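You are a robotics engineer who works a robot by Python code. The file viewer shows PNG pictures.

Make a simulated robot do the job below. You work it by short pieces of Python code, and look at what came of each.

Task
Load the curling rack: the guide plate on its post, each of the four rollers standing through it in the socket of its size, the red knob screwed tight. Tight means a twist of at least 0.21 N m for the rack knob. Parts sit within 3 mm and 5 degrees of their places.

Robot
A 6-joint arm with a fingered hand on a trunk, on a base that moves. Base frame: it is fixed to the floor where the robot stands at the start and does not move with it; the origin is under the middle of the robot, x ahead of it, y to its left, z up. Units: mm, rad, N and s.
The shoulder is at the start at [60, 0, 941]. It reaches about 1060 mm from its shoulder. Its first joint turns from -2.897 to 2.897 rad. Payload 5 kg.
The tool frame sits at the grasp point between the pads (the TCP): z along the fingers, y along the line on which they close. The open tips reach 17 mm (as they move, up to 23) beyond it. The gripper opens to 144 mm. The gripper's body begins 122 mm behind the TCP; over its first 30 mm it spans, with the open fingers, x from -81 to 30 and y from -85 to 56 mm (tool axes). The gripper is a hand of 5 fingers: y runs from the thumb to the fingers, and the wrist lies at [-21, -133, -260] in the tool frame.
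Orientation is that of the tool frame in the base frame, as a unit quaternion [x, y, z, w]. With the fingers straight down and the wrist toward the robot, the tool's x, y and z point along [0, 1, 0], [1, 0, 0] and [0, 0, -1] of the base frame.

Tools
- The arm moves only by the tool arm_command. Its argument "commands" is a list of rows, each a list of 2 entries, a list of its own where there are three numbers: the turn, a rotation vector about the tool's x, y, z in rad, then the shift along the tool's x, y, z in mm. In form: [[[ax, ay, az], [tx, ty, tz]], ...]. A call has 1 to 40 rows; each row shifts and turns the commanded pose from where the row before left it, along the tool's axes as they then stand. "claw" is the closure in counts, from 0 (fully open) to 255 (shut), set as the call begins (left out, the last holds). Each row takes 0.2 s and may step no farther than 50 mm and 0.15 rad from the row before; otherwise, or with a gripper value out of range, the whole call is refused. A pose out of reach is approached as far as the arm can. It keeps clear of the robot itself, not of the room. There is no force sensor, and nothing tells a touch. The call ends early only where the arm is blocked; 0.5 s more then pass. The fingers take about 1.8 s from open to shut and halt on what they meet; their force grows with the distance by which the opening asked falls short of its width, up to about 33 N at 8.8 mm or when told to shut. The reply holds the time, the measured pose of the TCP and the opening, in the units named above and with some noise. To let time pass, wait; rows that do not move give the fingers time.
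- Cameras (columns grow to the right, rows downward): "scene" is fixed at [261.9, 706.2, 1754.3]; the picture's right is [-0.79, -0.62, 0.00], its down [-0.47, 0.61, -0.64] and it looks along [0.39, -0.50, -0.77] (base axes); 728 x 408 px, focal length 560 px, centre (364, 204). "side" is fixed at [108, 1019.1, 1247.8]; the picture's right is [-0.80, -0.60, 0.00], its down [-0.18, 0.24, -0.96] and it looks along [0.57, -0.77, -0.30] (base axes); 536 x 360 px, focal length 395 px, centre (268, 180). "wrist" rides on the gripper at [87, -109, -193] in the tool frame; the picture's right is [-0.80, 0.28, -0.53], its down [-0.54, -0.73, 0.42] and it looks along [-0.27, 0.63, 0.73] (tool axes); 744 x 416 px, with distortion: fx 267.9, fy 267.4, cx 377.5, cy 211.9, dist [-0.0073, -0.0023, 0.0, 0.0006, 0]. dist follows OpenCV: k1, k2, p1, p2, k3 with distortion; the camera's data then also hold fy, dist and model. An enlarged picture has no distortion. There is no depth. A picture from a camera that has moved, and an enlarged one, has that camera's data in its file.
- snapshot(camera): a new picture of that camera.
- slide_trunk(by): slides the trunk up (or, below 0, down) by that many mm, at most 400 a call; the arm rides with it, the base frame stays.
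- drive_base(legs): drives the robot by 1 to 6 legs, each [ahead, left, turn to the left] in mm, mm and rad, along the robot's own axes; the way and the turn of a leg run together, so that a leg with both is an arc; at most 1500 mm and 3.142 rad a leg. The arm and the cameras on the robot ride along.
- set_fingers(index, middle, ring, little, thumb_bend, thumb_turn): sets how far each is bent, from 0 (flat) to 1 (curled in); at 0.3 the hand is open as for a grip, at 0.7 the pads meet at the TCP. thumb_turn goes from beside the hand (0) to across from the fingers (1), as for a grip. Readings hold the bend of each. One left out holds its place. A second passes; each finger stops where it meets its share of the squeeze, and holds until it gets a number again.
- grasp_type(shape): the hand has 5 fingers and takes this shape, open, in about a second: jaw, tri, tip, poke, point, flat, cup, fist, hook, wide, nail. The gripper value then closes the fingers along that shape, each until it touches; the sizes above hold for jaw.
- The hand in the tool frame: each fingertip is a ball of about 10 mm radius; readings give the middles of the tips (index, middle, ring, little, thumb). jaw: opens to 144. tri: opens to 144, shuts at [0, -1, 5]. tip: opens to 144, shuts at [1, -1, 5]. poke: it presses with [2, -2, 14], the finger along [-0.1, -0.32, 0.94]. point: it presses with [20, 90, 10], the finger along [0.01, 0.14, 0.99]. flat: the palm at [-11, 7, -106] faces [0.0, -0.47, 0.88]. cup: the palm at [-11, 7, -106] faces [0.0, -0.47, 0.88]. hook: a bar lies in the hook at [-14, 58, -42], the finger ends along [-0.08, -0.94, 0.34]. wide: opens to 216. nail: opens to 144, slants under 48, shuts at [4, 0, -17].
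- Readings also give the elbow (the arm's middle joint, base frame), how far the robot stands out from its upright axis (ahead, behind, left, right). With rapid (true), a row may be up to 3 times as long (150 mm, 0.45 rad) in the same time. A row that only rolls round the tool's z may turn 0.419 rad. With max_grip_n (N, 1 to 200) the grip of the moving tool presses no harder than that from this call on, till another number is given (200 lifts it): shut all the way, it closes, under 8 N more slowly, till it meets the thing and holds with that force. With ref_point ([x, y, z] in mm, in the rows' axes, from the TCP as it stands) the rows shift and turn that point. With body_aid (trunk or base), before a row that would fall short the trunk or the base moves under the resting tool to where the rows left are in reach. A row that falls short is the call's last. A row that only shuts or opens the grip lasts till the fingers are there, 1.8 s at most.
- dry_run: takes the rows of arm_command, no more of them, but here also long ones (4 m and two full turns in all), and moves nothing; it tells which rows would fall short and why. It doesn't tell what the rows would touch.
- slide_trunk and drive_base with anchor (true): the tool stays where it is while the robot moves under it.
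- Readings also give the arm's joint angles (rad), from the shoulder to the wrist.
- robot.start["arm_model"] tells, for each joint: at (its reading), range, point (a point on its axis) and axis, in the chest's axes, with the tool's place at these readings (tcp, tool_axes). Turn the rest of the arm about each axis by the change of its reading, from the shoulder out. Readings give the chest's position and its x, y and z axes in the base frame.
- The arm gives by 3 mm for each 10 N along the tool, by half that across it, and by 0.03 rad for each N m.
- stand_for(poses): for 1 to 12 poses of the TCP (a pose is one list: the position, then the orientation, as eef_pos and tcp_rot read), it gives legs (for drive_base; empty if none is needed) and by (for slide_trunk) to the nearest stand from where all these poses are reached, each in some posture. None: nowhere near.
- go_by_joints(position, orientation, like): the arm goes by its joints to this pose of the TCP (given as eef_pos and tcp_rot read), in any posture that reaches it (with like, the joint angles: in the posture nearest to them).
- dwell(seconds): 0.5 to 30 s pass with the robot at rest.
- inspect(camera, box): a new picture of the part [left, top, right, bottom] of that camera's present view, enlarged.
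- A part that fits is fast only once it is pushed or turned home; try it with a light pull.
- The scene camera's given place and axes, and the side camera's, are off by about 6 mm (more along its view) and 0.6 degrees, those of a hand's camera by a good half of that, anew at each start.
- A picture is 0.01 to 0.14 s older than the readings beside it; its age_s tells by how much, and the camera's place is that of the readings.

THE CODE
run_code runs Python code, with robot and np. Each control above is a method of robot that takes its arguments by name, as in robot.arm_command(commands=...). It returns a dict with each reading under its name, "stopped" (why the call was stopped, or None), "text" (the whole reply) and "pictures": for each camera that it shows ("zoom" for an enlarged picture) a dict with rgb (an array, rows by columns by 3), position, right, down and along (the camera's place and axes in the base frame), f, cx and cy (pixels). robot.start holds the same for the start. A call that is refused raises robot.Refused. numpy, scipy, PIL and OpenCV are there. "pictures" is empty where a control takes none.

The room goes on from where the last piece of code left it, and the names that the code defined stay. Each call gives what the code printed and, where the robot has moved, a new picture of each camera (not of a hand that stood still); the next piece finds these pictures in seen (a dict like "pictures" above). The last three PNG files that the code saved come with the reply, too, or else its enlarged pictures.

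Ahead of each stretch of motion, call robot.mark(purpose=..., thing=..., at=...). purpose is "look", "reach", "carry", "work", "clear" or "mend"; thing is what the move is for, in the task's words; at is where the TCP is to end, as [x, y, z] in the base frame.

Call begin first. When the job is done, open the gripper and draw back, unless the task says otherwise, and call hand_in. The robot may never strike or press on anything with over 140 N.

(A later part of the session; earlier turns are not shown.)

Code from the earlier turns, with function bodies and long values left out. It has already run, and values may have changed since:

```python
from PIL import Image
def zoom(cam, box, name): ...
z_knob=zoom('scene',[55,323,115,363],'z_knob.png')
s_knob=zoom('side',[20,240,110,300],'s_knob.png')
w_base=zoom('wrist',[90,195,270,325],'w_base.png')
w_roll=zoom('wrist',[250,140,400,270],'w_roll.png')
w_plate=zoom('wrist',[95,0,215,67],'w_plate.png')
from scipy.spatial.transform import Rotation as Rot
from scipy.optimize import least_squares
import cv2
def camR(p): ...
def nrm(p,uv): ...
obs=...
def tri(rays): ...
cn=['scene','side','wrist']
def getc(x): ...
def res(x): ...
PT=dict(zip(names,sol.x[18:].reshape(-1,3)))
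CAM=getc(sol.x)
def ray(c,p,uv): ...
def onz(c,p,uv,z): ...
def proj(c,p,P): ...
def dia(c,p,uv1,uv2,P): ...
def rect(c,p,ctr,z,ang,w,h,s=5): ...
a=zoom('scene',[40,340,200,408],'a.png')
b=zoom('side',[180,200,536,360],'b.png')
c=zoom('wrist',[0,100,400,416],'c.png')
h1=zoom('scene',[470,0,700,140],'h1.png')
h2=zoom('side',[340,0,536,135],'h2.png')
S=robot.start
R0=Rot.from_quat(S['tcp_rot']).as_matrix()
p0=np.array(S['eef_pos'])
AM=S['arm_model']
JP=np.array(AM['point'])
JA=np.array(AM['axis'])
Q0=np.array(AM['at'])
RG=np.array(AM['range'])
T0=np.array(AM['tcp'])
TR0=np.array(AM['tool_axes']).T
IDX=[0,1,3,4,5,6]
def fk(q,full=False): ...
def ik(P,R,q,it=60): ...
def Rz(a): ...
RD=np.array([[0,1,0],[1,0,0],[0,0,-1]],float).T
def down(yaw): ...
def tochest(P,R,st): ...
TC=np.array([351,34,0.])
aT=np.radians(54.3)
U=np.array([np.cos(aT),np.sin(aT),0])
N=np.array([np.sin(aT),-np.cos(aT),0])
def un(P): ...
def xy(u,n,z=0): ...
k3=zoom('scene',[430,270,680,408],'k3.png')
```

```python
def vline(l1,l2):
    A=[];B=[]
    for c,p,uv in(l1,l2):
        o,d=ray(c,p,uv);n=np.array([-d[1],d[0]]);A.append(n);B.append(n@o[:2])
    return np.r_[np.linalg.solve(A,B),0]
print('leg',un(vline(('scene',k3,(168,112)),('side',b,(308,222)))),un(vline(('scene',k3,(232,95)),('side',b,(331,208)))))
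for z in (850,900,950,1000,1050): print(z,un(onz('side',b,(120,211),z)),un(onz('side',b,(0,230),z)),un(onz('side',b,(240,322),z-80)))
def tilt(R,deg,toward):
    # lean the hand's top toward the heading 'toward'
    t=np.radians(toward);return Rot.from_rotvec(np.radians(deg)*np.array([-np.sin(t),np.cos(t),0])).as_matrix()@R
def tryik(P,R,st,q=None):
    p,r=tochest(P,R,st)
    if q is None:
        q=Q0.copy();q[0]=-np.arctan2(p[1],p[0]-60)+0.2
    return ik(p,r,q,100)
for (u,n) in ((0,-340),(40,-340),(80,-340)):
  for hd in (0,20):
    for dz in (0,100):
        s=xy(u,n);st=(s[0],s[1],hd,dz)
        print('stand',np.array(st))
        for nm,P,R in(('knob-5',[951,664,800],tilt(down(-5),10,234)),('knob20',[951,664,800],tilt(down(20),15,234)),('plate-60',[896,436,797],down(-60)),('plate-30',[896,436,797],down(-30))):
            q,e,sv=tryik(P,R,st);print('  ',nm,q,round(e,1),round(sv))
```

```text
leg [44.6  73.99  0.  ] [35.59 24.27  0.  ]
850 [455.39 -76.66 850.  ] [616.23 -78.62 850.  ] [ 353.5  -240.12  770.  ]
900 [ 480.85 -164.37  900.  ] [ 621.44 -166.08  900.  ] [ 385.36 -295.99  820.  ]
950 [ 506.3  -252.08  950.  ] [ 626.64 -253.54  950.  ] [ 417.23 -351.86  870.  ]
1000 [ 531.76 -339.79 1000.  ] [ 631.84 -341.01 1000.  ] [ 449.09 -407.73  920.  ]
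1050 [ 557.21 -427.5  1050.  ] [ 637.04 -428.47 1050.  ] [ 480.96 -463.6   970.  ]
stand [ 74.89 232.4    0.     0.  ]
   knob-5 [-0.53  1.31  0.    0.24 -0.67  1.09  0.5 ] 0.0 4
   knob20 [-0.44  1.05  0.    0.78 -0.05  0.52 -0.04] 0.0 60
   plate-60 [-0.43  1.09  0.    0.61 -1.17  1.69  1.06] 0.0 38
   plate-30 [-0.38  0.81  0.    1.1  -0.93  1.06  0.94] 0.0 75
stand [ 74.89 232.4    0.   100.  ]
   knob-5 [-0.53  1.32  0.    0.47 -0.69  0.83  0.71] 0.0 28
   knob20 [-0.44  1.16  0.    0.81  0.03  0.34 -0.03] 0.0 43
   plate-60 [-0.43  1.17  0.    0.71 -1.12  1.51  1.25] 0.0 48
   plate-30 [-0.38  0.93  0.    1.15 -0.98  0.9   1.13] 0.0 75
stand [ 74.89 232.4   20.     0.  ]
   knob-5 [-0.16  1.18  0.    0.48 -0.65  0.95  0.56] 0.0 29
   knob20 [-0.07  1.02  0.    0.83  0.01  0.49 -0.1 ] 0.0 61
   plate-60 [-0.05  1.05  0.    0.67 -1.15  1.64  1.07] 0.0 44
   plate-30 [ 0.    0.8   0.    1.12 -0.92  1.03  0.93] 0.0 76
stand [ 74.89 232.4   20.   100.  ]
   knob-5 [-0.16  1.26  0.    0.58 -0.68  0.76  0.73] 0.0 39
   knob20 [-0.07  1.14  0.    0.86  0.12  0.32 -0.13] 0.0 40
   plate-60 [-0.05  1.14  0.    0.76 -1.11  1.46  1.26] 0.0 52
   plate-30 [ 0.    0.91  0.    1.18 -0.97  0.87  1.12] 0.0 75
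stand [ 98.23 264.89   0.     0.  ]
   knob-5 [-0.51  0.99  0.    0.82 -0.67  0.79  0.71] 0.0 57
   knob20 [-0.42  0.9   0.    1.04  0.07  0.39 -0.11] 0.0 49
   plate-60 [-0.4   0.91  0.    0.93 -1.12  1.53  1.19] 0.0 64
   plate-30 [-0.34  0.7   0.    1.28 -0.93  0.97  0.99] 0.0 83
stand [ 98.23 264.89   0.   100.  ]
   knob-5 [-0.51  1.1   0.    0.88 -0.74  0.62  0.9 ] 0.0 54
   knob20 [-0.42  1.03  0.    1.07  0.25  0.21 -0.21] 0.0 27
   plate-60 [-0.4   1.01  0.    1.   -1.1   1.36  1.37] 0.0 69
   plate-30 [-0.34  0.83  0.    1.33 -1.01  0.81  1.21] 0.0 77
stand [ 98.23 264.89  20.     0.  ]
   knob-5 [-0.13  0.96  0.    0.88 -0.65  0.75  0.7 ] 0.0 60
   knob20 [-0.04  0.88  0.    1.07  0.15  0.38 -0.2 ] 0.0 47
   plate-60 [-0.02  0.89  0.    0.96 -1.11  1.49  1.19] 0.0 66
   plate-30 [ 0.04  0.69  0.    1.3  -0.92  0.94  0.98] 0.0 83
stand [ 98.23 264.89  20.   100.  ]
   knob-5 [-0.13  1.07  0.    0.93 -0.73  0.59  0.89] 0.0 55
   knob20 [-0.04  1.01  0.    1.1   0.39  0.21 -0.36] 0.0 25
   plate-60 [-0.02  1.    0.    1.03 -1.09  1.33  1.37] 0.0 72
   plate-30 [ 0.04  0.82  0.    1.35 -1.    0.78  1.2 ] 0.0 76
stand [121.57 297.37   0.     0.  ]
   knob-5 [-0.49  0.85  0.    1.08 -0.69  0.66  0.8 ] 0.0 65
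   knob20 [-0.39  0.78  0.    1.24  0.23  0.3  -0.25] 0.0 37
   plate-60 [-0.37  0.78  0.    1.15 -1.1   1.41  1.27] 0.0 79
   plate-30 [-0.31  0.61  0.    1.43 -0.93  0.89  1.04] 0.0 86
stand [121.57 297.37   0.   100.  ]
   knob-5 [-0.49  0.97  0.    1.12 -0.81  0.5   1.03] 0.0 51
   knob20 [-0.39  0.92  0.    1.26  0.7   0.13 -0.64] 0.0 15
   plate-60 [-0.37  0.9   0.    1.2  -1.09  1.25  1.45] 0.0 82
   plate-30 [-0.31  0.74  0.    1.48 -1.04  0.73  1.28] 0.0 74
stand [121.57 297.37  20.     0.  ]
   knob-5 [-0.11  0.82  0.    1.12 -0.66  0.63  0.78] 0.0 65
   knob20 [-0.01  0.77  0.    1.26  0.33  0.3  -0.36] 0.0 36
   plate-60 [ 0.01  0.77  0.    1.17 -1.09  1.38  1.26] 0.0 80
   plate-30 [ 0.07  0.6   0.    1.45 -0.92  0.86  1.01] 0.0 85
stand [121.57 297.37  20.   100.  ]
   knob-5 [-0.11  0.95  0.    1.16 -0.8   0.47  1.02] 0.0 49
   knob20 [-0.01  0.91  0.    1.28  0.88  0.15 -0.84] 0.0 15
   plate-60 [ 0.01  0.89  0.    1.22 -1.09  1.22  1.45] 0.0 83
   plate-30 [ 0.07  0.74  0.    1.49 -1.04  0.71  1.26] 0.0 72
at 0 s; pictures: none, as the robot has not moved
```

```python
for dz in (-50,0,50):
    st=(87,247,0,dz);print('stand',st)
    for nm,P,R in [('knob',[951,664,800],tilt(down(-8),8,234))]+[('plate%d'%y,[896,436,z],down(y)) for y,z in((-70,797),(-70,900),(-55,797))]+[('post%d'%y,[496,87,z],down(y)) for y,z in((45,910),(30,910),(30,866),(15,890),(0,890),(-35,890),(-70,890),(-90,890))]+[('green%d'%y,[737,-1,z],down(y)) for y,z in((0,910),(0,1020),(20,910))]+[('blue%d'%y,[656,-114,z],down(y)) for y,z in((0,910),(0,1020),(20,910),(20,1020))]+[('H3 %d'%y,[448,57,z],down(y)) for y,z in((0,910),(0,1020),(20,910),(20,1020))]:
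        q,e,sv=tryik(P,R,st);print('  ',nm,P[2],q,round(e,1),round(sv))
```

```text
stand (87, 247, 0, -50)
   knob 800 [-0.54  1.2   0.    0.31 -0.73  1.19  0.49] 2.4 5
   plate-70 797 [-0.42  1.21  0.    0.27 -1.36  2.08  0.87] 0.0 7
   plate-70 900 [-0.42  1.13  0.    0.18 -1.45  2.26  0.69] 32.0 25
   plate-55 797 [-0.41  0.91  0.    0.8  -1.13  1.59  1.03] 0.0 54
   post45 910 [ 0.78 -0.18  0.    2.03  0.19  1.61 -2.22] 0.0 130
   post30 910 [ 0.79 -0.28  0.    2.12  0.27  1.42 -1.94] 0.0 123
   post30 866 [ 0.79 -0.25  0.    2.2   0.34  1.31 -1.98] 0.0 120
   post15 890 [ 0.76 -0.37  0.    2.24  0.33  1.18 -1.63] 0.0 104
   post0 890 [ 0.7  -0.46  0.    2.31  0.28  0.99 -1.23] 0.0 83
   post-35 890 [ 0.42 -0.57  0.    2.38 -0.39  0.82  0.08] 0.0 62
   post-70 890 [ 0.15 -0.45  0.    2.3  -1.    1.23  1.  ] 0.0 106
   post-90 890 [ 0.08 -0.32  0.    2.2  -1.12  1.51  1.26] 0.0 134
   green0 910 [ 0.53  0.24  0.    1.56  0.18  0.95 -1.  ] 0.0 100
   green0 1020 [ 0.53  0.24  0.    1.29  0.01  1.25 -0.97] 0.0 92
   green20 910 [ 0.59  0.35  0.    1.42  0.26  1.22 -1.49] 0.0 101
   blue0 910 [ 0.79  0.26  0.    1.54  0.26  1.1  -1.33] 0.0 104
   blue0 1020 [ 0.79  0.26  0.    1.27  0.09  1.39 -1.28] 0.0 92
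   blue20 910 [ 0.83  0.38  0.    1.37  0.24  1.41 -1.76] 0.0 100
   blue20 1020 [ 0.83  0.4   0.    1.07  0.08  1.7  -1.71] 0.0 81
   H3 0 910 [ 0.9  -0.51  0.    2.3   0.27  1.18 -1.46] 0.0 93
   H3 0 1020 [ 0.9  -0.51  0.    2.03  0.1   1.46 -1.4 ] 0.0 103
   H3 20 910 [ 0.95 -0.37  0.    2.2   0.26  1.43 -1.92] 0.0 115
   H3 20 1020 [ 0.95 -0.38  0.    1.94  0.11  1.71 -1.86] 0.0 120
stand (87, 247, 0, 0)
   knob 800 [-0.54  1.19  0.    0.46 -0.72  1.05  0.61] 0.0 27
   plate-70 797 [-0.42  1.14  0.    0.52 -1.24  1.87  1.09] 0.0 30
   plate-70 900 [-0.42  1.11  0.    0.33 -1.36  2.11  0.84] 15.1 16
   plate-55 797 [-0.41  0.94  0.    0.88 -1.1   1.49  1.13] 0.0 60
   post45 910 [ 0.78 -0.14  0.    2.12  0.26  1.48 -2.25] 0.0 131
   post30 910 [ 0.79 -0.24  0.    2.21  0.35  1.3  -1.98] 0.0 120
   post30 866 [ 0.79 -0.19  0.    2.28  0.43  1.19 -2.04] 0.0 117
   post15 890 [ 0.76 -0.33  0.    2.34  0.43  1.05 -1.7 ] 0.0 99
   post0 890 [ 0.7  -0.42  0.    2.41  0.39  0.85 -1.3 ] 0.0 78
   post-35 890 [ 0.42 -0.53  0.    2.48 -0.39  0.66  0.17] 0.0 54
   post-70 890 [ 0.15 -0.41  0.    2.4  -1.01  1.11  1.15] 0.0 101
   post-90 890 [ 0.08 -0.27  0.    2.29 -1.1   1.38  1.4 ] 0.0 134
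   green0 910 [ 0.53  0.27  0.    1.65  0.27  0.83 -1.04] 0.0 92
   green0 1020 [ 0.53  0.23  0.    1.43  0.09  1.11 -0.97] 0.0 99
   green20 910 [ 0.59  0.37  0.    1.51  0.34  1.11 -1.53] 0.0 102
   blue0 910 [ 0.79  0.28  0.    1.63  0.35  0.99 -1.38] 0.0 102
   blue0 1020 [ 0.79  0.25  0.    1.41  0.17  1.25 -1.3 ] 0.0 100
   blue20 910 [ 0.83  0.4   0.    1.46  0.31  1.3  -1.8 ] 0.0 104
   blue20 1020 [ 0.83  0.38  0.    1.23  0.15  1.56 -1.73] 0.0 91
   H3 0 910 [ 0.9  -0.48  0.    2.4   0.36  1.05 -1.51] 0.0 88
   H3 0 1020 [ 0.9  -0.52  0.    2.16  0.17  1.34 -1.42] 0.0 99
   H3 20 910 [ 0.95 -0.34  0.    2.29  0.34  1.3  -1.96] 0.0 113
   H3 20 1020 [ 0.95 -0.39  0.    2.06  0.17  1.58 -1.88] 0.0 118
stand (87, 247, 0, 50)
   knob 800 [-0.54  1.2   0.    0.55 -0.73  0.93  0.71] 0.0 36
   plate-70 797 [-0.42  1.16  0.    0.61 -1.19  1.76  1.2 ] 0.0 39
   plate-70 900 [-0.42  1.24  0.    0.21 -1.38  2.12  0.82] 0.2 0
   plate-55 797 [-0.41  0.98  0.    0.93 -1.09  1.4   1.23] 0.0 64
   post45 910 [ 0.78 -0.08  0.    2.19  0.34  1.36 -2.3 ] 0.0 131
   post30 910 [ 0.79 -0.19  0.    2.29  0.44  1.17 -2.05] 0.0 116
   post30 866 [ 0.79 -0.12  0.    2.35  0.54  1.07 -2.12] 0.0 113
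   post15 890 [ 0.76 -0.26  0.    2.41  0.56  0.92 -1.79] 0.0 93
   post0 890 [ 0.7  -0.35  0.    2.49  0.55  0.71 -1.41] 0.0 68
   post-35 890 [ 0.42 -0.47  0.    2.57 -0.41  0.48  0.3 ] 3.3 43
   post-70 890 [ 0.15 -0.34  0.    2.48 -1.05  0.97  1.32] 0.0 96
   post-90 890 [ 0.08 -0.21  0.    2.37 -1.1   1.25  1.55] 0.0 127
   green0 910 [ 0.53  0.31  0.    1.72  0.38  0.71 -1.1 ] 0.0 81
   green0 1020 [ 0.53  0.24  0.    1.54  0.17  0.97 -0.99] 0.0 101
   green20 910 [ 0.59  0.41  0.    1.58  0.42  1.01 -1.59] 0.0 101
   blue0 910 [ 0.79  0.32  0.    1.7   0.45  0.88 -1.44] 0.0 96
   blue0 1020 [ 0.79  0.25  0.    1.52  0.25  1.12 -1.33] 0.0 104
   blue20 910 [ 0.83  0.44  0.    1.53  0.38  1.2  -1.84] 0.0 105
   blue20 1020 [ 0.83  0.38  0.    1.35  0.22  1.43 -1.76] 0.0 98
   H3 0 910 [ 0.9  -0.43  0.    2.49  0.49  0.91 -1.59] 0.0 83
   H3 0 1020 [ 0.9  -0.52  0.    2.27  0.25  1.21 -1.45] 0.0 94
   H3 20 910 [ 0.95 -0.28  0.    2.38  0.44  1.17 -2.03] 0.0 110
   H3 20 1020 [ 0.95 -0.38  0.    2.18  0.24  1.45 -1.91] 0.0 116
at 0 s; pictures: none, as the robot has not moved
```

```python
robot.mark(purpose='reach',thing='guide plate',at=[896,436,798])
r=robot.drive_base(legs=[[92,250,0]]);print(r['text'])
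r=robot.grasp_type(shape='tri');print(r['text'])
```

```text
clock: 1.9
eef_pos: [577.5, 149.9, 1094.3]
tcp_rot: [0.71, 0.705, -0.001, 0.0]
grip_width: 143.7
shape: jaw
bend: [0.3, 0.3, 0.3, 0.3, 0.3, 0.97]
fingertips: [[8.8, 81.1, 4.9], [-16.1, 81.8, 6.9], [-38.9, 82.2, -0.2], [-61.4, 80.4, -26.0], [0.2, -83.3, 2.3]]
joint angles: [0.389, -0.37, 0.0, 1.861, -0.08, 1.243, -0.792]
elbow: [71.5, 288.6, 1285.3]
trunk travel left (down, up): [-350.0, 240.0]
robot x, y, heading: [94.4, 254.5, -0.003]
stands out: [592.0, 319.0, 319.0, 319.0]
chest position: [94.5, 251.3, 940.8]
chest axes: [[1.0, -0.006, -0.0001], [0.006, 1.0, 0.0002], [0.0001, -0.0002, 1.0]]
clock: 2.9
eef_pos: [579.0, 151.3, 1095.4]
tcp_rot: [0.71, 0.705, -0.001, 0.0]
grip_width: 142.2
shape: tri
bend: [0.31, 0.3, 0.92, 0.93, 0.31, 0.97]
fingertips: [[12.0, 80.9, 5.4], [-12.0, 82.5, 5.3], [-35.7, -11.4, -71.5], [-51.8, -13.0, -80.6], [0.2, -83.3, 2.3]]
joint angles: [0.389, -0.372, 0.0, 1.862, -0.08, 1.243, -0.791]
elbow: [71.5, 288.6, 1285.3]
trunk travel left (down, up): [-350.0, 240.0]
robot x, y, heading: [94.4, 254.6, -0.003]
stands out: [592.0, 319.0, 319.0, 319.0]
chest position: [94.6, 251.8, 940.8]
chest axes: [[1.0, -0.006, -0.0002], [0.006, 1.0, -0.0002], [0.0002, 0.0002, 1.0]]
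at 3 s; pictures: scene, wrist, side
```

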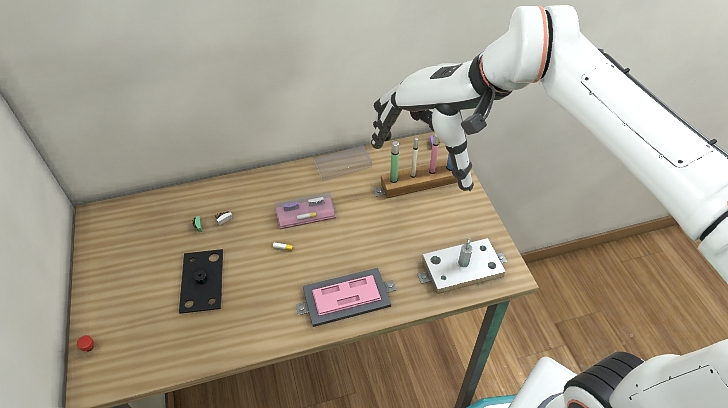

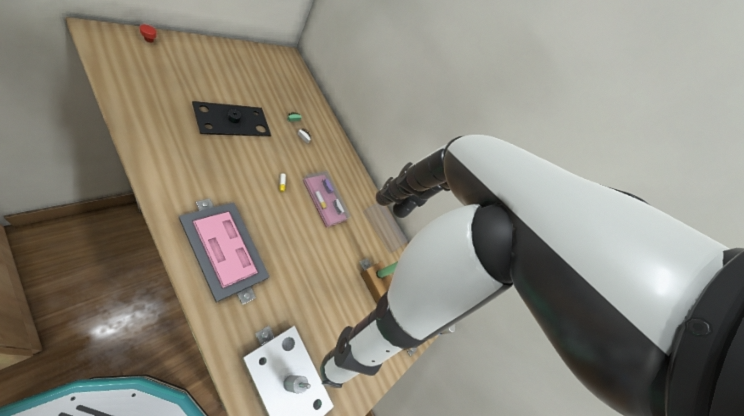

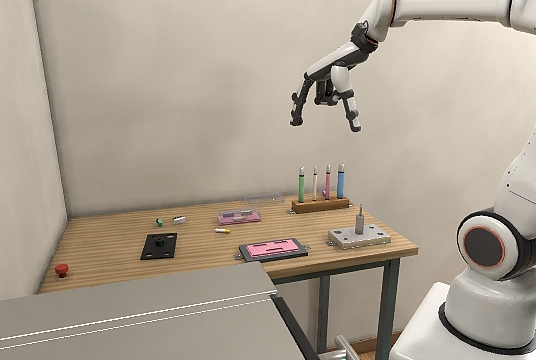

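```python
def zoom(cam, box, name=None):
    r=robot.inspect(camera=cam, box=[int(round(v)) for v in box])
    p=r['pictures']['zoom'];p['cam']=cam;p['r']={k:v for k,v in r.items() if k!='pictures'}
    if name: Image.fromarray(p['rgb']).save(name)
    return p
w2_base=zoom('wrist',[210,320,380,416],'w2_base.png')
w2_plate=zoom('wrist',[170,85,294,155],'w2_plate.png')
w2_knob=zoom('wrist',[60,0,184,70],'w2_knob.png')
for p in(w2_base,w2_plate,w2_knob): print(p['r'],p['position'],p['along'].round(4).tolist(),p['f'])
for i in range(4):
    r=robot.snapshot(camera='wrist');print({k:v for k,v in r.items() if k not in('pictures',)},r['pictures']['wrist']['position'])
```

```text
{'stopped': None, 'text': '4.25 times; it has an f, cx and cy of its own', '4.25 times; it has an f, cx and cy of its own': ''} [ 469.9  238.5 1288.7] [0.6245, -0.2729, -0.7318] 1137.6
{'stopped': None, 'text': '5.86 times; it has an f, cx and cy of its own', '5.86 times; it has an f, cx and cy of its own': ''} [ 469.9  238.5 1288.7] [0.6245, -0.2729, -0.7318] 1569.5
{'stopped': None, 'text': '5.56 times; it has an f, cx and cy of its own', '5.56 times; it has an f, cx and cy of its own': ''} [ 469.9  238.5 1288.7] [0.6245, -0.2729, -0.7318] 1489.2
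{'stopped': None, 'text': 'taken', 'taken': ''} [ 469.9  238.5 1288.7]
{'stopped': None, 'text': 'taken', 'taken': ''} [ 469.9  238.5 1288.7]
{'stopped': None, 'text': 'taken', 'taken': ''} [ 469.9  238.5 1288.7]
{'stopped': None, 'text': 'taken', 'taken': ''} [ 469.9  238.5 1288.7]
at 3 s; pictures: w2_base.png, w2_plate.png, w2_knob.png
```

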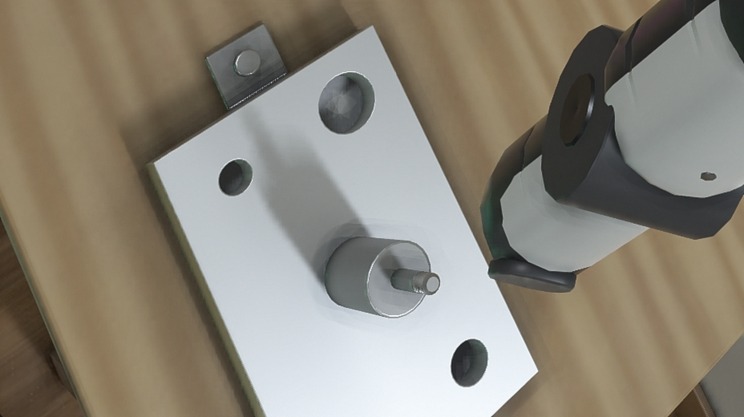

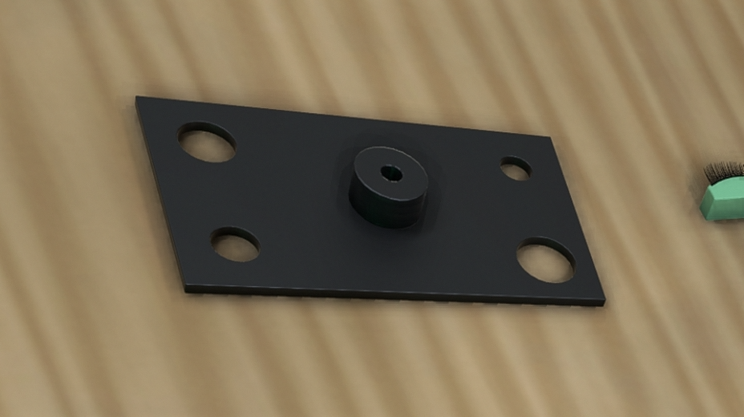

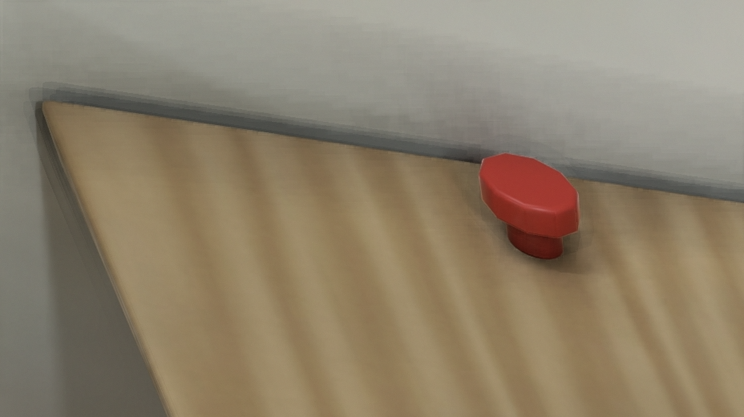

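```python
for p in (w_base,w_roll,w_plate): p['cam']='wrist'
for n,p,uv in [('A',w2_base,(373,25)),('D',w2_base,(153,163)),('B',w2_base,(538,372)),('H1',w2_base,(347,102.5)),('H4',w2_base,(235.5,177)),('H2',w2_base,(469,363)),('post',w2_base,(400,279)),('stud',w2_base,(432,284)),
  ('P4',w2_plate,(135,96)),('P1',w2_plate,(551,137)),('P2',w2_plate,(605,299)),('P3',w2_plate,(185,285)),('hub',w2_plate,(391.5,174)),('Q3',w2_plate,(206,142)),('Q2',w2_plate,(235,244)),('Q4',w2_plate,(515,168.5)),('Q1',w2_plate,(545.5,260)),('knob',w2_knob,(531,182))]:
    obs[n].append(('wrist',p,uv))
def vkey(p): return tuple(np.round(np.r_[p['position'],np.array(p['along'])*1000],1))
BA={'x':np.zeros(18),'v':{}}
def wcam(p,x=None,v=None):
    x=BA['x'] if x is None else x
    R=camR(p);o=np.array(p['position'],float)
    if v is None: v=BA['v'].get(vkey(p),np.zeros(6))
    return o+R@x[12:15]+v[:3],Rot.from_rotvec(v[3:]).as_matrix()@R@Rot.from_rotvec(x[15:18]).as_matrix()
def cam_of(p,c=None):
    c=c or p['cam']
    return wcam(p) if c=='wrist' else CAM[c]
def bundle(verbose=True):
    global PT,CAM
    names=[n for n in obs if len(obs[n])>1]
    views={}
    for n in names:
        for c,p,uv in obs[n]:
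            if c=='wrist': views.setdefault(vkey(p),p)
    vk=list(views);nv=len(vk)
    X0=np.array([tri([(cam_of(p,c)[0],cam_of(p,c)[1]@np.r_[nrm(p,uv),1]) for c,p,uv in obs[n]]) for n in names])
    L=[(j,c,(vk.index(vkey(p)) if c=='wrist' else -1),nrm(p,uv),p['f'],n) for j,n in enumerate(names) for c,p,uv in obs[n]]
    def res(x):
        cs=getc(x);V=x[18:18+6*nv].reshape(-1,6);X=x[18+6*nv:].reshape(-1,3);r=[]
        ws=[wcam(views[k],x,V[i]) for i,k in enumerate(vk)]
        for j,c,vi,m,f,n in L:
            o,R=ws[vi] if vi>=0 else cs[c]
            q=R.T@(X[j]-o);r+=list((q[:2]/q[2]-m)*min(f,2500 if vi<0 else 1200))
        for i,c in enumerate(cn):
            s=0.6 if c=='wrist' else 1
            r+=list(x[6*i:6*i+3]/(4*s))+list(x[6*i+3:6*i+6]/(0.006*s))
        r+=list((V[:,:3]/0.4).ravel())+list((V[:,3:]/0.0015).ravel())
        D=dict(zip(names,X))
        for grp in(['A','B','C','D','H1','H2','H3','H4'],['P1','P2','P3','P4','Q1','Q2','Q3','Q4'],['gT','wT','pT','bT']):
            z=np.array([D[g][2] for g in grp]); r+=list((z-z.mean())/0.2)
        r+=list((D['post'][:2]-D['stud'][:2])/0.3)
        r.append((D['P1'][2]-5-D['tblFR'][2])/1.0)
        return np.array(r)
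    sol=least_squares(res,np.r_[BA['x'],np.zeros(6*nv),X0.ravel()],x_scale='jac')
    BA['x']=sol.x[:18];BA['v']=dict(zip(vk,sol.x[18:18+6*nv].reshape(-1,6)))
    PT=dict(zip(names,sol.x[18+6*nv:].reshape(-1,3)));CAM=getc(sol.x)
    C=np.linalg.inv(sol.jac.T@sol.jac);sd=np.sqrt(np.diag(C))[18+6*nv:].reshape(-1,3)
    if verbose:
        print('cost',sol.cost,len(sol.fun));print(sol.x[:18+6*nv].reshape(-1,6)*[1,1,1,57.3,57.3,57.3])
        e=np.linalg.norm(sol.fun[:2*len(L)].reshape(-1,2),axis=1)
        print('worst',[(L[i][5],L[i][1],L[i][2],round(e[i],1)) for i in np.argsort(-e)[:5]])
        for n,s in zip(names,sd):
            if n in('post','stud','hub','knob','P1','H1','H2','H3','H4','gT','wT','pT','bT'): print(n,PT[n],s)
bundle()
LAST=r if 'eef_pos' in r else None
def pose(r): return np.array(r['eef_pos'],float),Rot.from_quat(r['tcp_rot']).as_matrix()
def plan(P0,R0,wps,vmax=42,wmax=0.13,blend=40,ease=2):
    """smooth path through waypoints [(P,R)..]; corners are rounded; returns list of poses"""
    Ps=[np.array(P0,float)]+[np.array(w[0],float) for w in wps];Rs=[R0]+[w[1] for w in wps]
    L=[max(np.linalg.norm(Ps[i+1]-Ps[i]),Rot.from_matrix(Rs[i+1]@Rs[i].T).magnitude()*vmax/wmax,1e-3) for i in range(len(wps))]
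    s=np.r_[0,np.cumsum(L)]
    rv=np.array([Rot.from_matrix(R@R0.T).as_rotvec() for R in Rs]);X=np.c_[np.array(Ps),rv]
    def at(t):
        for i in range(1,len(s)-1):
            bl=min(blend,L[i-1]/2,L[i]/2)
            if abs(t-s[i])<bl:
                u=(t-s[i]+bl)/(2*bl);A=X[i]+(X[i-1]-X[i])*bl/L[i-1];B=X[i]+(X[i+1]-X[i])*bl/L[i]
                return (1-u)**2*A+2*u*(1-u)*X[i]+u*u*B
        return np.array([np.interp(t,s,X[:,k]) for k in range(6)])
    n=1
    while True:
        w=np.array([min(1,(i+1)/(ease+1),(n-i)/(ease+1)) for i in range(n)])
        if s[-1]/w.sum()*w.max()<=vmax: break
        n+=1
    ts=np.cumsum(w)/w.sum()*s[-1]
    return [(at(t)[:3],Rot.from_rotvec(at(t)[3:]).as_matrix()@R0) for t in ts]
def torows(P0,R0,poses):
    rows=[];P,R=np.array(P0,float),R0
    for p,r in poses:
        rows.append([Rot.from_matrix(R.T@r).as_rotvec().round(5).tolist(),(R.T@(p-P)).round(3).tolist()]);P,R=p,r
    return rows
def check(poses,rd):
    q=np.array(rd['joint angles']);M=np.array(rd['chest axes']).T;c=np.array(rd['chest position']);out=[]
    for p,r in poses:
        q2,e,sv=ik(M.T@(p-c),M.T@r,q);out.append((e,np.abs(q2-q).max(),q2));q=q2
    print('rows',len(poses),'ik err',round(max(o[0] for o in out),2),'max dq',round(max(o[1] for o in out),2),'q end',q,'q4 range',min(o[2][3] for o in out).round(2),max(o[2][3] for o in out).round(2))
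def yawof(R): return np.degrees(np.arctan2(R[1,1],R[0,1]))
def show(r):
    P,R=pose(r);print('t',r['clock'],'stopped',r['stopped'],'P',P,'yaw %.2f'%yawof(R),'z',R[:,2].round(4).tolist(),'w',r['grip_width'],'q',r['joint angles']);print('  tips',r['fingertips'],'bend',r['bend'])
print(robot.dwell.__doc__)
```

```text
cost 25.29650825166545 237
[[ 1.04  1.38 -4.86  0.3  -0.    0.06]
 [-0.38 -0.89 -0.08 -0.12 -0.    0.15]
 [ 1.02 -0.46 -1.42 -0.13  0.17  0.04]
 [ 0.05 -0.11  0.24 -0.03 -0.01  0.01]
 [-0.05  0.1  -0.19  0.    0.01 -0.04]]
worst [('knob', 'scene', -1, np.float64(1.5)), ('tblFR', 'side', -1, np.float64(1.5)), ('post', 'wrist', 0, np.float64(1.4)), ('B', 'side', -1, np.float64(1.3)), ('post', 'wrist', 1, np.float64(1.3))]
H1 [544.12 116.92 797.47] [2.37 2.14 2.5 ]
H2 [483.04  32.26 797.4 ] [2.36 2.21 2.5 ]
H3 [447.19  58.06 797.44] [2.32 2.18 2.5 ]
H4 [508.25 142.75 797.42] [2.32 2.11 2.5 ]
post [495.7   87.44 847.42] [2.29 2.13 2.42]
stud [495.79  87.46 879.48] [2.27 2.12 2.36]
gT [736.12  -0.27 922.25] [2.66 2.33 2.43]
wT [708.96 -37.32 922.14] [2.64 2.36 2.43]
pT [681.8  -74.87 922.18] [2.63 2.4  2.43]
bT [ 654.44 -112.58  922.24] [2.61 2.45 2.43]
P1 [973.11 415.89 781.68] [3.19 2.35 2.73]
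hub [894.9  436.26 797.89] [2.95 2.27 2.7 ]
knob [950.8  663.34 801.13] [3.12 2.5  2.71]
None
at 3 s; pictures: none, as the robot has not moved
```

```python
RD_=dict(clock=2.9,eef_pos=[578.5,150.8,1095.2],tcp_rot=[0.7095,0.7047,-0.001,0.0]);RD_.update({'joint angles':[0.389,-0.372,0.0,1.862,-0.08,1.243,-0.791],'chest position':[94.6,251.8,940.8],'chest axes':[[1.0,-0.006,0],[0.006,1.0,0],[0,0,1.0]]})
LAST=RD_
CMD=pose(LAST)
LOG=[]
def go(wps,claw=None,dry=False,**kw):
    global CMD,LAST
    pk={k:kw.pop(k) for k in('vmax','wmax','blend','ease') if k in kw}
    ps=plan(CMD[0],CMD[1],wps,**pk);check(ps,LAST)
    rows=torows(CMD[0],CMD[1],ps)
    if dry: print(robot.dry_run(commands=rows)['text']);return
    if claw is not None: kw['claw']=int(claw)
    r=robot.arm_command(commands=rows,**kw);CMD=ps[-1];LAST=r;show(r)
    P,R=pose(r);print('  err',P-CMD[0],np.degrees(Rot.from_matrix(R@CMD[1].T).as_rotvec()))
    LOG.append((CMD,{k:v for k,v in r.items() if k!='pictures'}))
    return r
go([([895,436,870],down(-58))],dry=True)
r=go([([895,436,870],down(-58))],claw=160)
print(r['text'])
```

```text
rows 14 ik err 0.05 max dq 0.27 q end [-0.42  0.89  0.    0.78 -1.16  1.68  1.01] q4 range 0.78 1.89
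every row is in reach
fingertips at the last pose, as now bent (base frame): [[947.0, 373.0, 867.0], [928.0, 360.0, 866.0], [858.0, 426.0, 944.0], [844.0, 420.0, 952.0], [850.0, 506.0, 869.0]]
rows 14 ik err 0.05 max dq 0.27 q end [-0.42  0.89  0.    0.78 -1.16  1.68  1.01] q4 range 0.78 1.89
t 6.9 stopped None P [896.  434.9 873.2] yaw -57.59 z [-0.0036, 0.0052, -1.0] w 55.6 q [-0.417, 0.874, 0.0, 0.799, -1.148, 1.672, 1.005]
  tips [[11.4, 35.9, 5.0], [-11.9, 36.8, 5.3], [-34.4, -10.9, -78.7], [-50.6, -11.1, -88.3], [-0.5, -39.3, 4.0]] bend [0.55, 0.55, 0.95, 0.96, 0.54, 1.0]
  err [ 1.  -1.1  3.2] [0.3  0.2  0.41]
clock: 6.9
eef_pos: [896.0, 434.9, 873.2]
tcp_rot: [0.96, 0.279, -0.001, -0.003]
grip_width: 55.6
shape: tri
bend: [0.55, 0.55, 0.95, 0.96, 0.54, 1.0]
fingertips: [[11.4, 35.9, 5.0], [-11.9, 36.8, 5.3], [-34.4, -10.9, -78.7], [-50.6, -11.1, -88.3], [-0.5, -39.3, 4.0]]
joint angles: [-0.417, 0.874, 0.0, 0.799, -1.148, 1.672, 1.005]
elbow: [423.8, 367.2, 1135.2]
joints allow a turn about the tool's z of: [0.175, -2.269]
trunk travel left (down, up): [-350.0, 240.0]
robot x, y, heading: [94.4, 254.5, -0.003]
stands out: [862.0, 319.0, 356.0, 319.0]
chest position: [96.0, 252.2, 941.0]
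chest axes: [[1.0, -0.006, -0.0017], [0.006, 1.0, -0.0012], [0.0017, 0.0012, 1.0]]
at 7 s; pictures: scene, wrist, side
```

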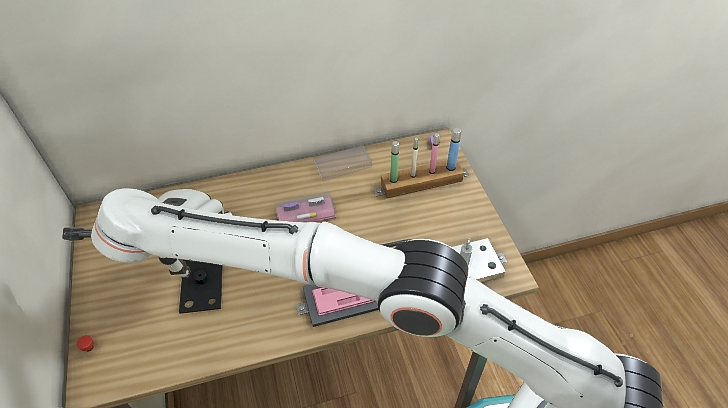

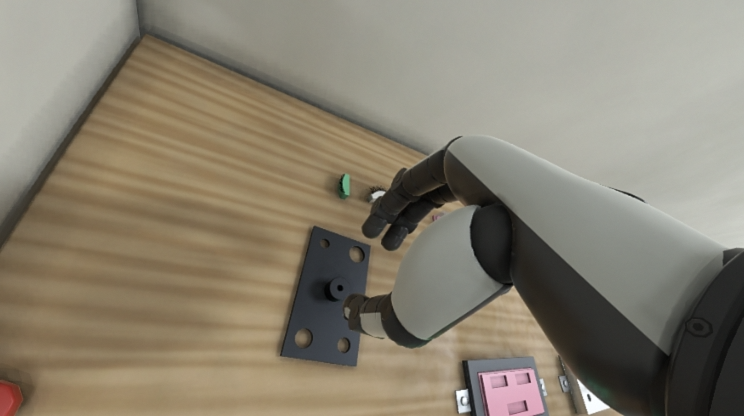

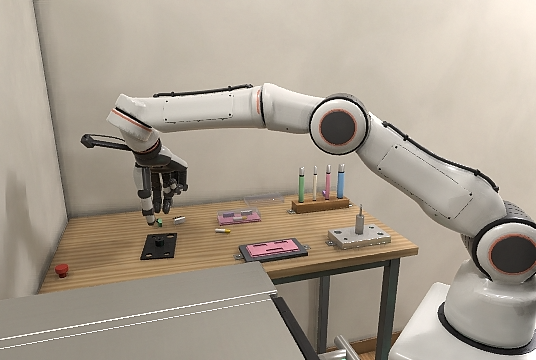

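```python
w3=zoom('wrist',[230,215,430,375],'w3.png')
w3f=zoom('wrist',[320,195,440,345],'w3f.png')
s3=zoom('side',[115,195,215,265],'s3.png')
def drawpts(p,pts,name,c=None,rad=None):
    im=p['rgb'].copy();cm=cam_of(p,c)
    for P in pts:
        uv=proj(cm,p,P)[0];d=(np.array(P)-cm[0])@cm[1][:,2]
        cv2.drawMarker(im,tuple(np.round(uv).astype(int)),(255,0,0),cv2.MARKER_CROSS,7,1)
        if rad: cv2.circle(im,tuple(np.round(uv*8).astype(int)),int(8*rad*p['f']/d),(255,255,0),1,cv2.LINE_AA,3)
    Image.fromarray(im).save(name)
P,R=pose(LAST);tips=[P+R@np.array(t) for t in np.array(LAST['fingertips'])[[0,1,4]]]
drawpts(w3f,tips,'w3f.png',rad=10);drawpts(s3,tips,'s3.png',rad=10)
print({n:proj(cam_of(w3),w3,PT[n]).round(1).tolist() for n in('P1','P2','P3','P4','Q1','Q2','Q3','Q4','hub')})
```

```text
{'P1': [[324.4, 22.9]], 'P2': [[471.9, 76.8]], 'P3': [[433.8, 390.8]], 'P4': [[235.2, 362.8]], 'Q1': [[436.5, 98.9]], 'Q2': [[400.0, 334.7]], 'Q3': [[295.9, 316.5]], 'Q4': [[352.7, 70.2]], 'hub': [[390.5, 185.5]]}
at 7 s; pictures: w3.png, w3f.png, s3.png
```

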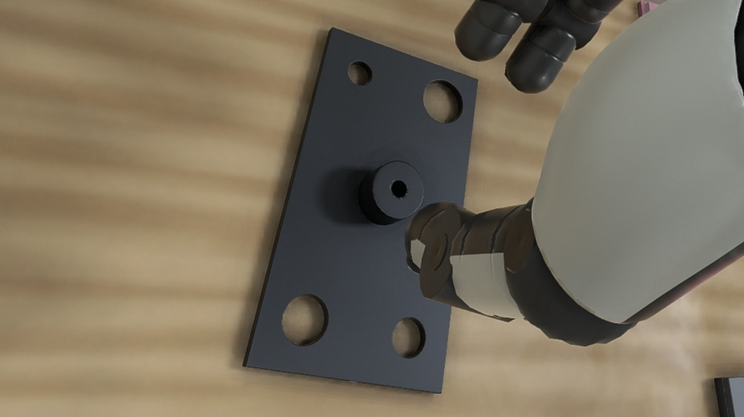

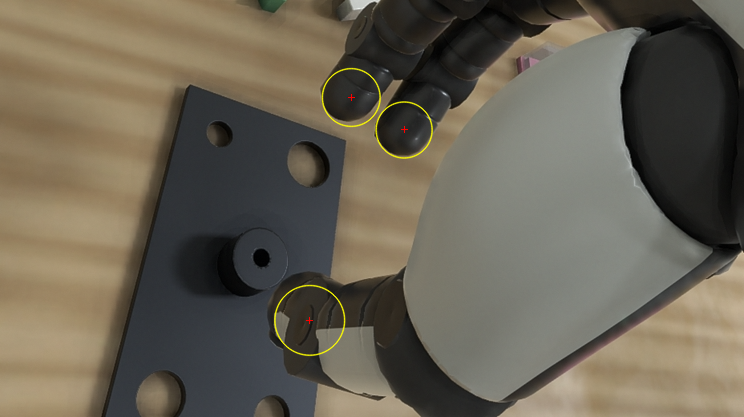

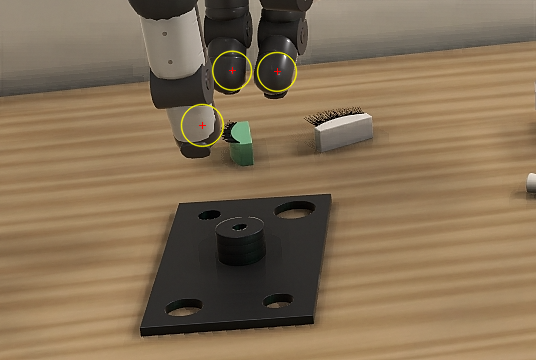

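```python
for n,uv in dict(P1=(331.5,27),P2=(478,80),P3=(442,393),P4=(246,366),Q1=(443,102),Q2=(408.5,338),Q3=(305,320),Q4=(360,73.5),hub=(399,189)).items(): obs[n].append(('wrist',w3,uv))
KNOWN=[('wrist',w3f,(350,95),tips[0],1.0),('wrist',w3f,(404,129),tips[1],1.0),('side',s3,(275,72),tips[0],1.0),('side',s3,(230,71),tips[1],1.0)]
print([proj(cam_of(p,c),p,P) for c,p,uv,P,s in KNOWN])
import inspect as _i
def bundle(verbose=True):
    global PT,CAM
    names=[n for n in obs if len(obs[n])>1]
    views={}
    for n in names:
        for c,p,uv in obs[n]:
            if c=='wrist': views.setdefault(vkey(p),p)
    vk=list(views);nv=len(vk)
    X0=np.array([tri([(cam_of(p,c)[0],cam_of(p,c)[1]@np.r_[nrm(p,uv),1]) for c,p,uv in obs[n]]) for n in names])
    L=[(j,c,(vk.index(vkey(p)) if c=='wrist' else -1),nrm(p,uv),p['f'],n) for j,n in enumerate(names) for c,p,uv in obs[n]]
    def res(x):
        cs=getc(x);V=x[18:18+6*nv].reshape(-1,6);X=x[18+6*nv:].reshape(-1,3);r=[]
        ws=[wcam(views[k],x,V[i]) for i,k in enumerate(vk)]
        for j,c,vi,m,f,n in L:
            o,R=ws[vi] if vi>=0 else cs[c]
            q=R.T@(X[j]-o);r+=list((q[:2]/q[2]-m)*min(f,2500 if vi<0 else 1200))
        for c,p,uv,P,s in KNOWN:
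            o,R=wcam(p,x,np.zeros(6)) if c=='wrist' else cs[c]
            q=R.T@(P-o);r+=list((q[:2]-nrm(p,uv)*q[2])/s)
        for i,c in enumerate(cn):
            s=0.6 if c=='wrist' else 1
            r+=list(x[6*i:6*i+3]/(4*s))+list(x[6*i+3:6*i+6]/(0.006*s))
        r+=list((V[:,:3]/0.4).ravel())+list((V[:,3:]/0.0015).ravel())
        D=dict(zip(names,X))
        for grp in(['A','B','C','D','H1','H2','H3','H4'],['P1','P2','P3','P4','Q1','Q2','Q3','Q4'],['gT','wT','pT','bT']):
            z=np.array([D[g][2] for g in grp]); r+=list((z-z.mean())/0.2)
        r+=list((D['post'][:2]-D['stud'][:2])/0.3)
        r.append((D['P1'][2]-5-D['tblFR'][2])/1.0)
        return np.array(r)
    sol=least_squares(res,np.r_[BA['x'],np.zeros(6*nv),X0.ravel()],x_scale='jac')
    BA['x']=sol.x[:18];BA['v']=dict(zip(vk,sol.x[18:18+6*nv].reshape(-1,6)))
    PT=dict(zip(names,sol.x[18+6*nv:].reshape(-1,3)));CAM=getc(sol.x)
    C=np.linalg.inv(sol.jac.T@sol.jac);sd=np.sqrt(np.diag(C))[18+6*nv:].reshape(-1,3)
    if verbose:
        print('cost',sol.cost,len(sol.fun));print(sol.x[:18+6*nv].reshape(-1,6)*[1,1,1,57.3,57.3,57.3])
        e=np.linalg.norm(sol.fun[:2*len(L)].reshape(-1,2),axis=1)
        print('worst',[(L[i][5],L[i][1],L[i][2],float(round(e[i],1))) for i in np.argsort(-e)[:5]],'known',sol.fun[2*len(L):2*len(L)+2*len(KNOWN)])
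        for n,s in zip(names,sd):
            if n in('post','stud','hub','knob','P1','H1','H2','H3','H4','gT','wT','pT','bT'): print(n,PT[n],s)
bundle()
MOUNT_R=np.array([[-0.80,0.28,-0.53],[-0.54,-0.73,0.42],[-0.27,0.63,0.73]]).T
for rd,p in((S,S['pictures']['wrist']),(LAST,w3),(LAST,LAST['pictures']['wrist'])):
    P,R=pose(rd);print(R.T@(p['position']-P),(R.T@camR(p)).round(4).tolist())
```

```text
[array([[350.8 ,  96.94]]), array([[403.66, 129.49]]), array([[231.6 ,  70.19]]), array([[276.51,  71.4 ]])]
cost 562.7817891120371 269
[[ 1.04  0.97 -6.1   0.27  0.03  0.05]
 [-0.21 -2.6  -0.02 -0.14  0.01  0.14]
 [ 0.37 -0.59 -2.55 -0.18  0.17  0.04]
 [ 0.12 -0.01  0.19 -0.01 -0.01  0.03]
 [-0.07  0.03 -0.22 -0.02  0.03 -0.03]
 [ 0.15  0.18  0.01  0.03 -0.04 -0.01]]
worst [('knob', 'scene', -1, 1.5), ('tblFR', 'side', -1, 1.5), ('post', 'wrist', 0, 1.4), ('post', 'wrist', 1, 1.3), ('P3', 'wrist', 1, 1.2)] known [  0.94   0.53   0.45  -0.02 -23.96  -0.3   22.25   0.85]
H1 [542.71 117.58 799.05] [0.87 0.73 0.85]
H2 [481.78  33.11 798.99] [0.92 0.79 0.86]
H3 [446.04  58.86 799.03] [0.95 0.83 0.86]
H4 [506.93 143.36 799.  ] [0.88 0.75 0.85]
post [494.45  88.19 848.85] [0.87 0.73 0.93]
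stud [494.55  88.21 880.81] [0.87 0.72 0.92]
gT [734.21   0.71 923.46] [0.85 0.71 0.88]
wT [707.14 -36.25 923.35] [0.87 0.74 0.88]
pT [680.07 -73.72 923.39] [0.9  0.77 0.88]
bT [ 652.79 -111.34  923.46] [0.93 0.81 0.89]
P1 [970.31 415.74 783.19] [0.81 0.76 0.76]
hub [892.34 435.99 799.43] [0.79 0.74 0.79]
knob [948.16 662.39 802.46] [1.03 0.94 0.9 ]
Traceback (most recent call last):
  File "code18", line 47, in <module>
    for rd,p in((S,S['pictures']['wrist']),(LAST,w3),(LAST,LAST['pictures']['wrist'])):
                                                           ~~~~~~~~~~~~~~~~^^^^^^^^^
KeyError: 'wrist'
at 7 s; pictures: none, as the robot has not moved
```

```python
KNOWN[2]=('side',s3,(230,71),tips[0],1.0);KNOWN[3]=('side',s3,(275,72),tips[1],1.0)
bundle()
for rd,p in((S,S['pictures']['wrist']),(LAST,w3),(RD_,w2_base)):
    P,R=pose(rd);print(R.T@(p['position']-P),(R.T@camR(p)).round(4).tolist())
print(seen['wrist']['position'],w3['position'])
for a_,b_ in(('Q2','Q1'),('Q3','Q4'),('H2','H1'),('H3','H4')):
    d=PT[b_]-PT[a_];print(a_,b_,np.linalg.norm(d),np.degrees(np.arctan2(d[1],d[0])))
```

```text
cost 28.076540845814066 269
[[ 0.25  1.58 -4.9   0.28  0.03  0.05]
 [-1.2  -1.52  0.74 -0.14  0.02  0.14]
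 [ 0.4  -0.45 -3.43 -0.18  0.16  0.04]
 [ 0.07 -0.05  0.21 -0.02 -0.01  0.03]
 [-0.08  0.05 -0.21 -0.02  0.03 -0.03]
 [ 0.13  0.18 -0.02  0.04 -0.04 -0.01]]
worst [('knob', 'scene', -1, 1.5), ('tblFR', 'side', -1, 1.5), ('post', 'wrist', 0, 1.4), ('post', 'wrist', 1, 1.3), ('B', 'side', -1, 1.3)] known [ 0.97  0.34  0.42 -0.26 -0.59  0.24 -0.63  0.36]
H1 [542.07 117.81 799.27] [0.87 0.73 0.85]
H2 [481.09  33.27 799.21] [0.92 0.79 0.86]
H3 [445.32  59.03 799.25] [0.95 0.83 0.86]
H4 [506.26 143.6  799.22] [0.88 0.75 0.85]
post [493.78  88.38 849.12] [0.87 0.73 0.93]
stud [493.88  88.4  881.11] [0.87 0.72 0.92]
gT [733.75   0.83 923.76] [0.85 0.71 0.88]
wT [706.65 -36.16 923.66] [0.87 0.74 0.88]
pT [679.56 -73.66 923.7 ] [0.9  0.77 0.88]
bT [ 652.25 -111.31  923.76] [0.93 0.81 0.89]
P1 [970.12 416.22 783.33] [0.81 0.76 0.76]
hub [892.07 436.49 799.58] [0.79 0.74 0.79]
knob [947.95 663.12 802.64] [1.03 0.94 0.9 ]
[  85.86 -109.4  -192.24] [[-0.7981, -0.5406, -0.2662], [0.2833, -0.7265, 0.6261], [-0.5318, 0.4242, 0.7329]]
[  86.42 -110.72 -190.53] [[-0.7973, -0.5413, -0.2672], [0.2818, -0.7252, 0.6282], [-0.5338, 0.4256, 0.7307]]
[  86.69 -109.47 -193.47] [[-0.7968, -0.5418, -0.2676], [0.2827, -0.7256, 0.6274], [-0.5341, 0.4242, 0.7313]]
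[ 910.3  573.7 1064.4] [ 910.3  573.7 1064.4]
Q2 Q1 103.90969059720202 -44.49769152941963
Q3 Q4 104.08781626729181 -44.42284460538994
H2 H1 104.23716273665259 54.19417940244626
H3 H4 104.23693459942163 54.2209349645474
at 7 s; pictures: none, as the robot has not moved
```

```python
MR=TR0.T@camR(S['pictures']['wrist']);u_,s_,v_=np.linalg.svd(MR);MR=u_@v_
MP=np.array([86.9,-109.2,-192.6])
def toolpose(p=None):
    if p is None: p=robot.snapshot(camera='wrist')['pictures']['wrist']
    R=camR(p)@MR.T;return np.array(p['position'])-R@MR.T@MR@MP,R
def status():
    P,R=toolpose();print('tool',P,'yaw %.2f'%yawof(R),'| vs cmd',P-CMD[0],np.degrees(Rot.from_matrix(R@CMD[1].T).as_rotvec()));return P,R
print(toolpose(S['pictures']['wrist'])[0],toolpose(w2_base)[0],yawof(toolpose(w2_base)[1]))
P,R=status()
tips=[P+R@np.array(t) for t in np.array(LAST['fingertips'])[[0,1,4]]]
KNOWN=[('wrist',w3f,(350,95),tips[0],1.0),('wrist',w3f,(404,129),tips[1],1.0),('side',s3,(230,71),tips[0],1.0),('side',s3,(275,72),tips[1],1.0)]
bundle()
```

```text
[ 483.82  -98.1  1095.51] [ 578.61  150.74 1096.21] -0.3784603544703492
tool [895.33 435.59 871.34] yaw -57.59 | vs cmd [ 0.33 -0.41  1.34] [0.2  0.04 0.41]
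cost 28.421282618279527 269
[[-0.39  1.84 -5.37  0.3   0.06  0.06]
 [-2.28 -0.66 -0.15 -0.12  0.05  0.14]
 [-0.48  0.8  -2.85 -0.18  0.13  0.05]
 [ 0.07 -0.06  0.21 -0.02 -0.01  0.03]
 [-0.07  0.09 -0.2  -0.01  0.02 -0.02]
 [ 0.14  0.16 -0.05  0.03 -0.04 -0.01]]
worst [('tblFR', 'side', -1, 1.5), ('knob', 'scene', -1, 1.4), ('post', 'wrist', 0, 1.4), ('B', 'side', -1, 1.3), ('post', 'wrist', 1, 1.3)] known [ 0.94  0.57  0.37 -0.02 -0.62  0.28 -0.68  0.44]
H1 [541.28 117.95 797.46] [0.87 0.73 0.85]
H2 [480.26  33.34 797.4 ] [0.92 0.79 0.86]
H3 [444.45  59.1  797.44] [0.95 0.83 0.86]
H4 [505.44 143.75 797.41] [0.88 0.75 0.85]
post [492.97  88.47 847.36] [0.88 0.73 0.93]
stud [493.08  88.48 879.39] [0.87 0.72 0.92]
gT [733.2    0.86 921.95] [0.85 0.71 0.88]
wT [706.07 -36.17 921.85] [0.87 0.74 0.88]
pT [678.96 -73.7  921.89] [0.9  0.77 0.88]
bT [ 651.63 -111.39  921.95] [0.93 0.81 0.89]
P1 [969.7  416.72 781.45] [0.81 0.76 0.76]
hub [891.59 436.99 797.73] [0.79 0.74 0.79]
knob [947.47 663.86 800.87] [1.03 0.94 0.9 ]
at 7 s; pictures: none, as the robot has not moved
```

```python
CMD=toolpose()
r=go([([891.6,437.0,799.7],down(-58))],claw=185,vmax=25)
status()
w4=zoom('wrist',[310,215,434,315],'w4.png');s4=zoom('side',[115,205,205,265],'s4.png')
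```

```text
rows 4 ik err 0.0 max dq 0.06 q end [-0.42  0.9   0.    0.93 -1.11  1.52  1.18] q4 range 0.83 0.93
t 8.2 stopped None P [890.6 436.6 802. ] yaw -58.20 z [0.003, -0.0033, -1.0] w 37.8 q [-0.424, 0.89, 0.0, 0.946, -1.119, 1.515, 1.187]
  tips [[12.5, 28.2, 5.2], [-11.8, 27.0, 5.7], [-35.2, -9.8, -79.2], [-52.0, -12.2, -87.7], [0.0, -25.7, 3.7]] bend [0.6, 0.6, 0.95, 0.96, 0.6, 1.0]
  err [-1.  -0.4  2.3] [-0.19 -0.17 -0.2 ]
tool [890.8 436.8 802.7] yaw -58.21 | vs cmd [-0.8 -0.2  3. ] [-0.24 -0.28 -0.21]
at 8 s; pictures: scene, wrist, side, w4.png, s4.png
```

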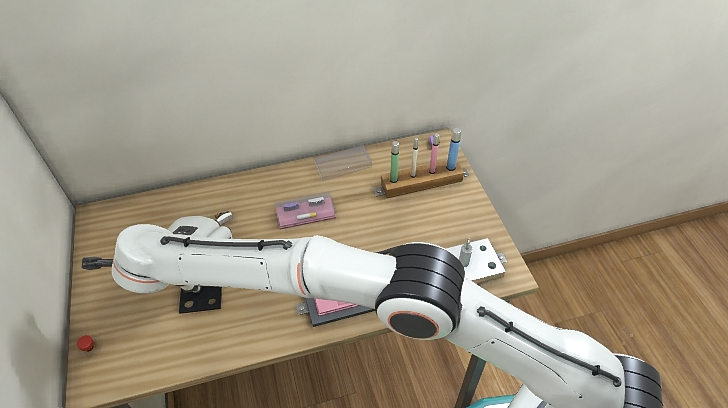

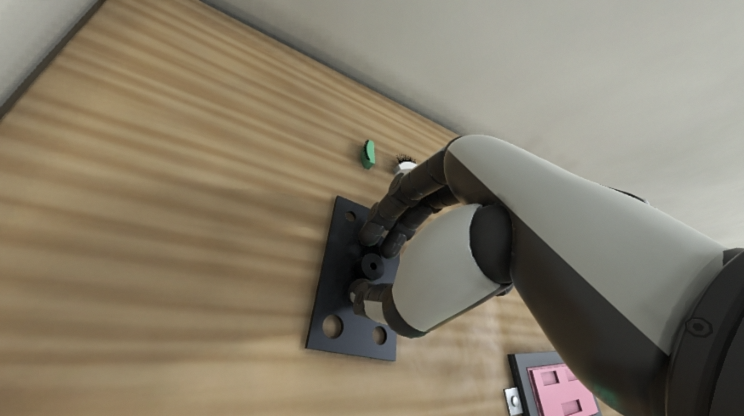

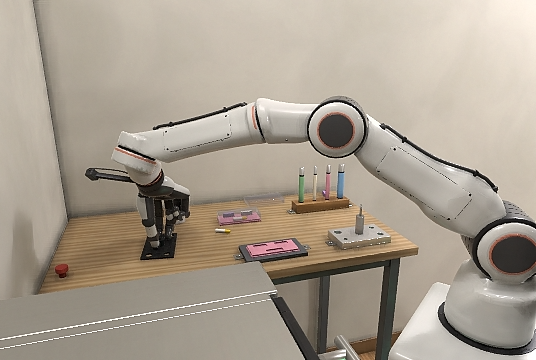

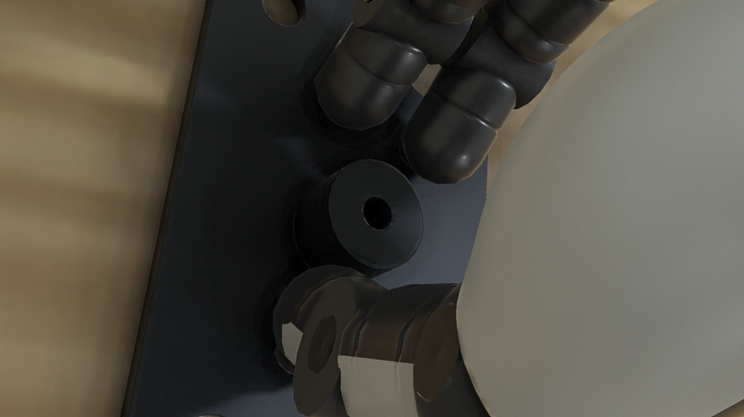

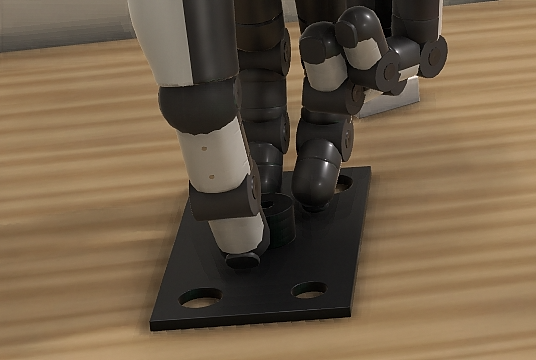

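```python
P,R=status()
tips=[P+R@np.array(t) for t in np.array(LAST['fingertips'])[[0,1,4]]];print(tips)
s4=zoom('side',[143,232,173,252],'s4.png')
drawpts(s4,tips,'s4.png',rad=10)
for t,dy in((tips[2],-8),(tips[1],8)):
    for z in (781.5,785,789): print(z,proj(CAM['side'],s4,np.r_[(t+R[:,1]*dy)[:2],z]))
hubm=onz(cam_of(w4),w4,(377.5,213),797.7);print('hub',hubm,R.T@(hubm-P))
drawpts(w4,tips,'w4.png',rad=10)
```

```text
tool [890.8 436.8 802.7] yaw -58.21 | vs cmd [-0.8 -0.2  3. ] [-0.24 -0.28 -0.21]
[array([916.3 , 419.4 , 797.69]), array([895.02, 407.62, 797.14]), array([877.28, 458.63, 798.84])]
781.5 [[230.69 320.72]]
785 [[228.88 300.74]]
789 [[226.8  277.85]]
781.5 [[444.73 134.46]]
785 [[443.23 115.5 ]]
789 [[441.52  93.8 ]]
hub [890.82 434.37 797.7 ] [-1.27  2.05  5.01]
at 8 s; pictures: s4.png, w4.png
```

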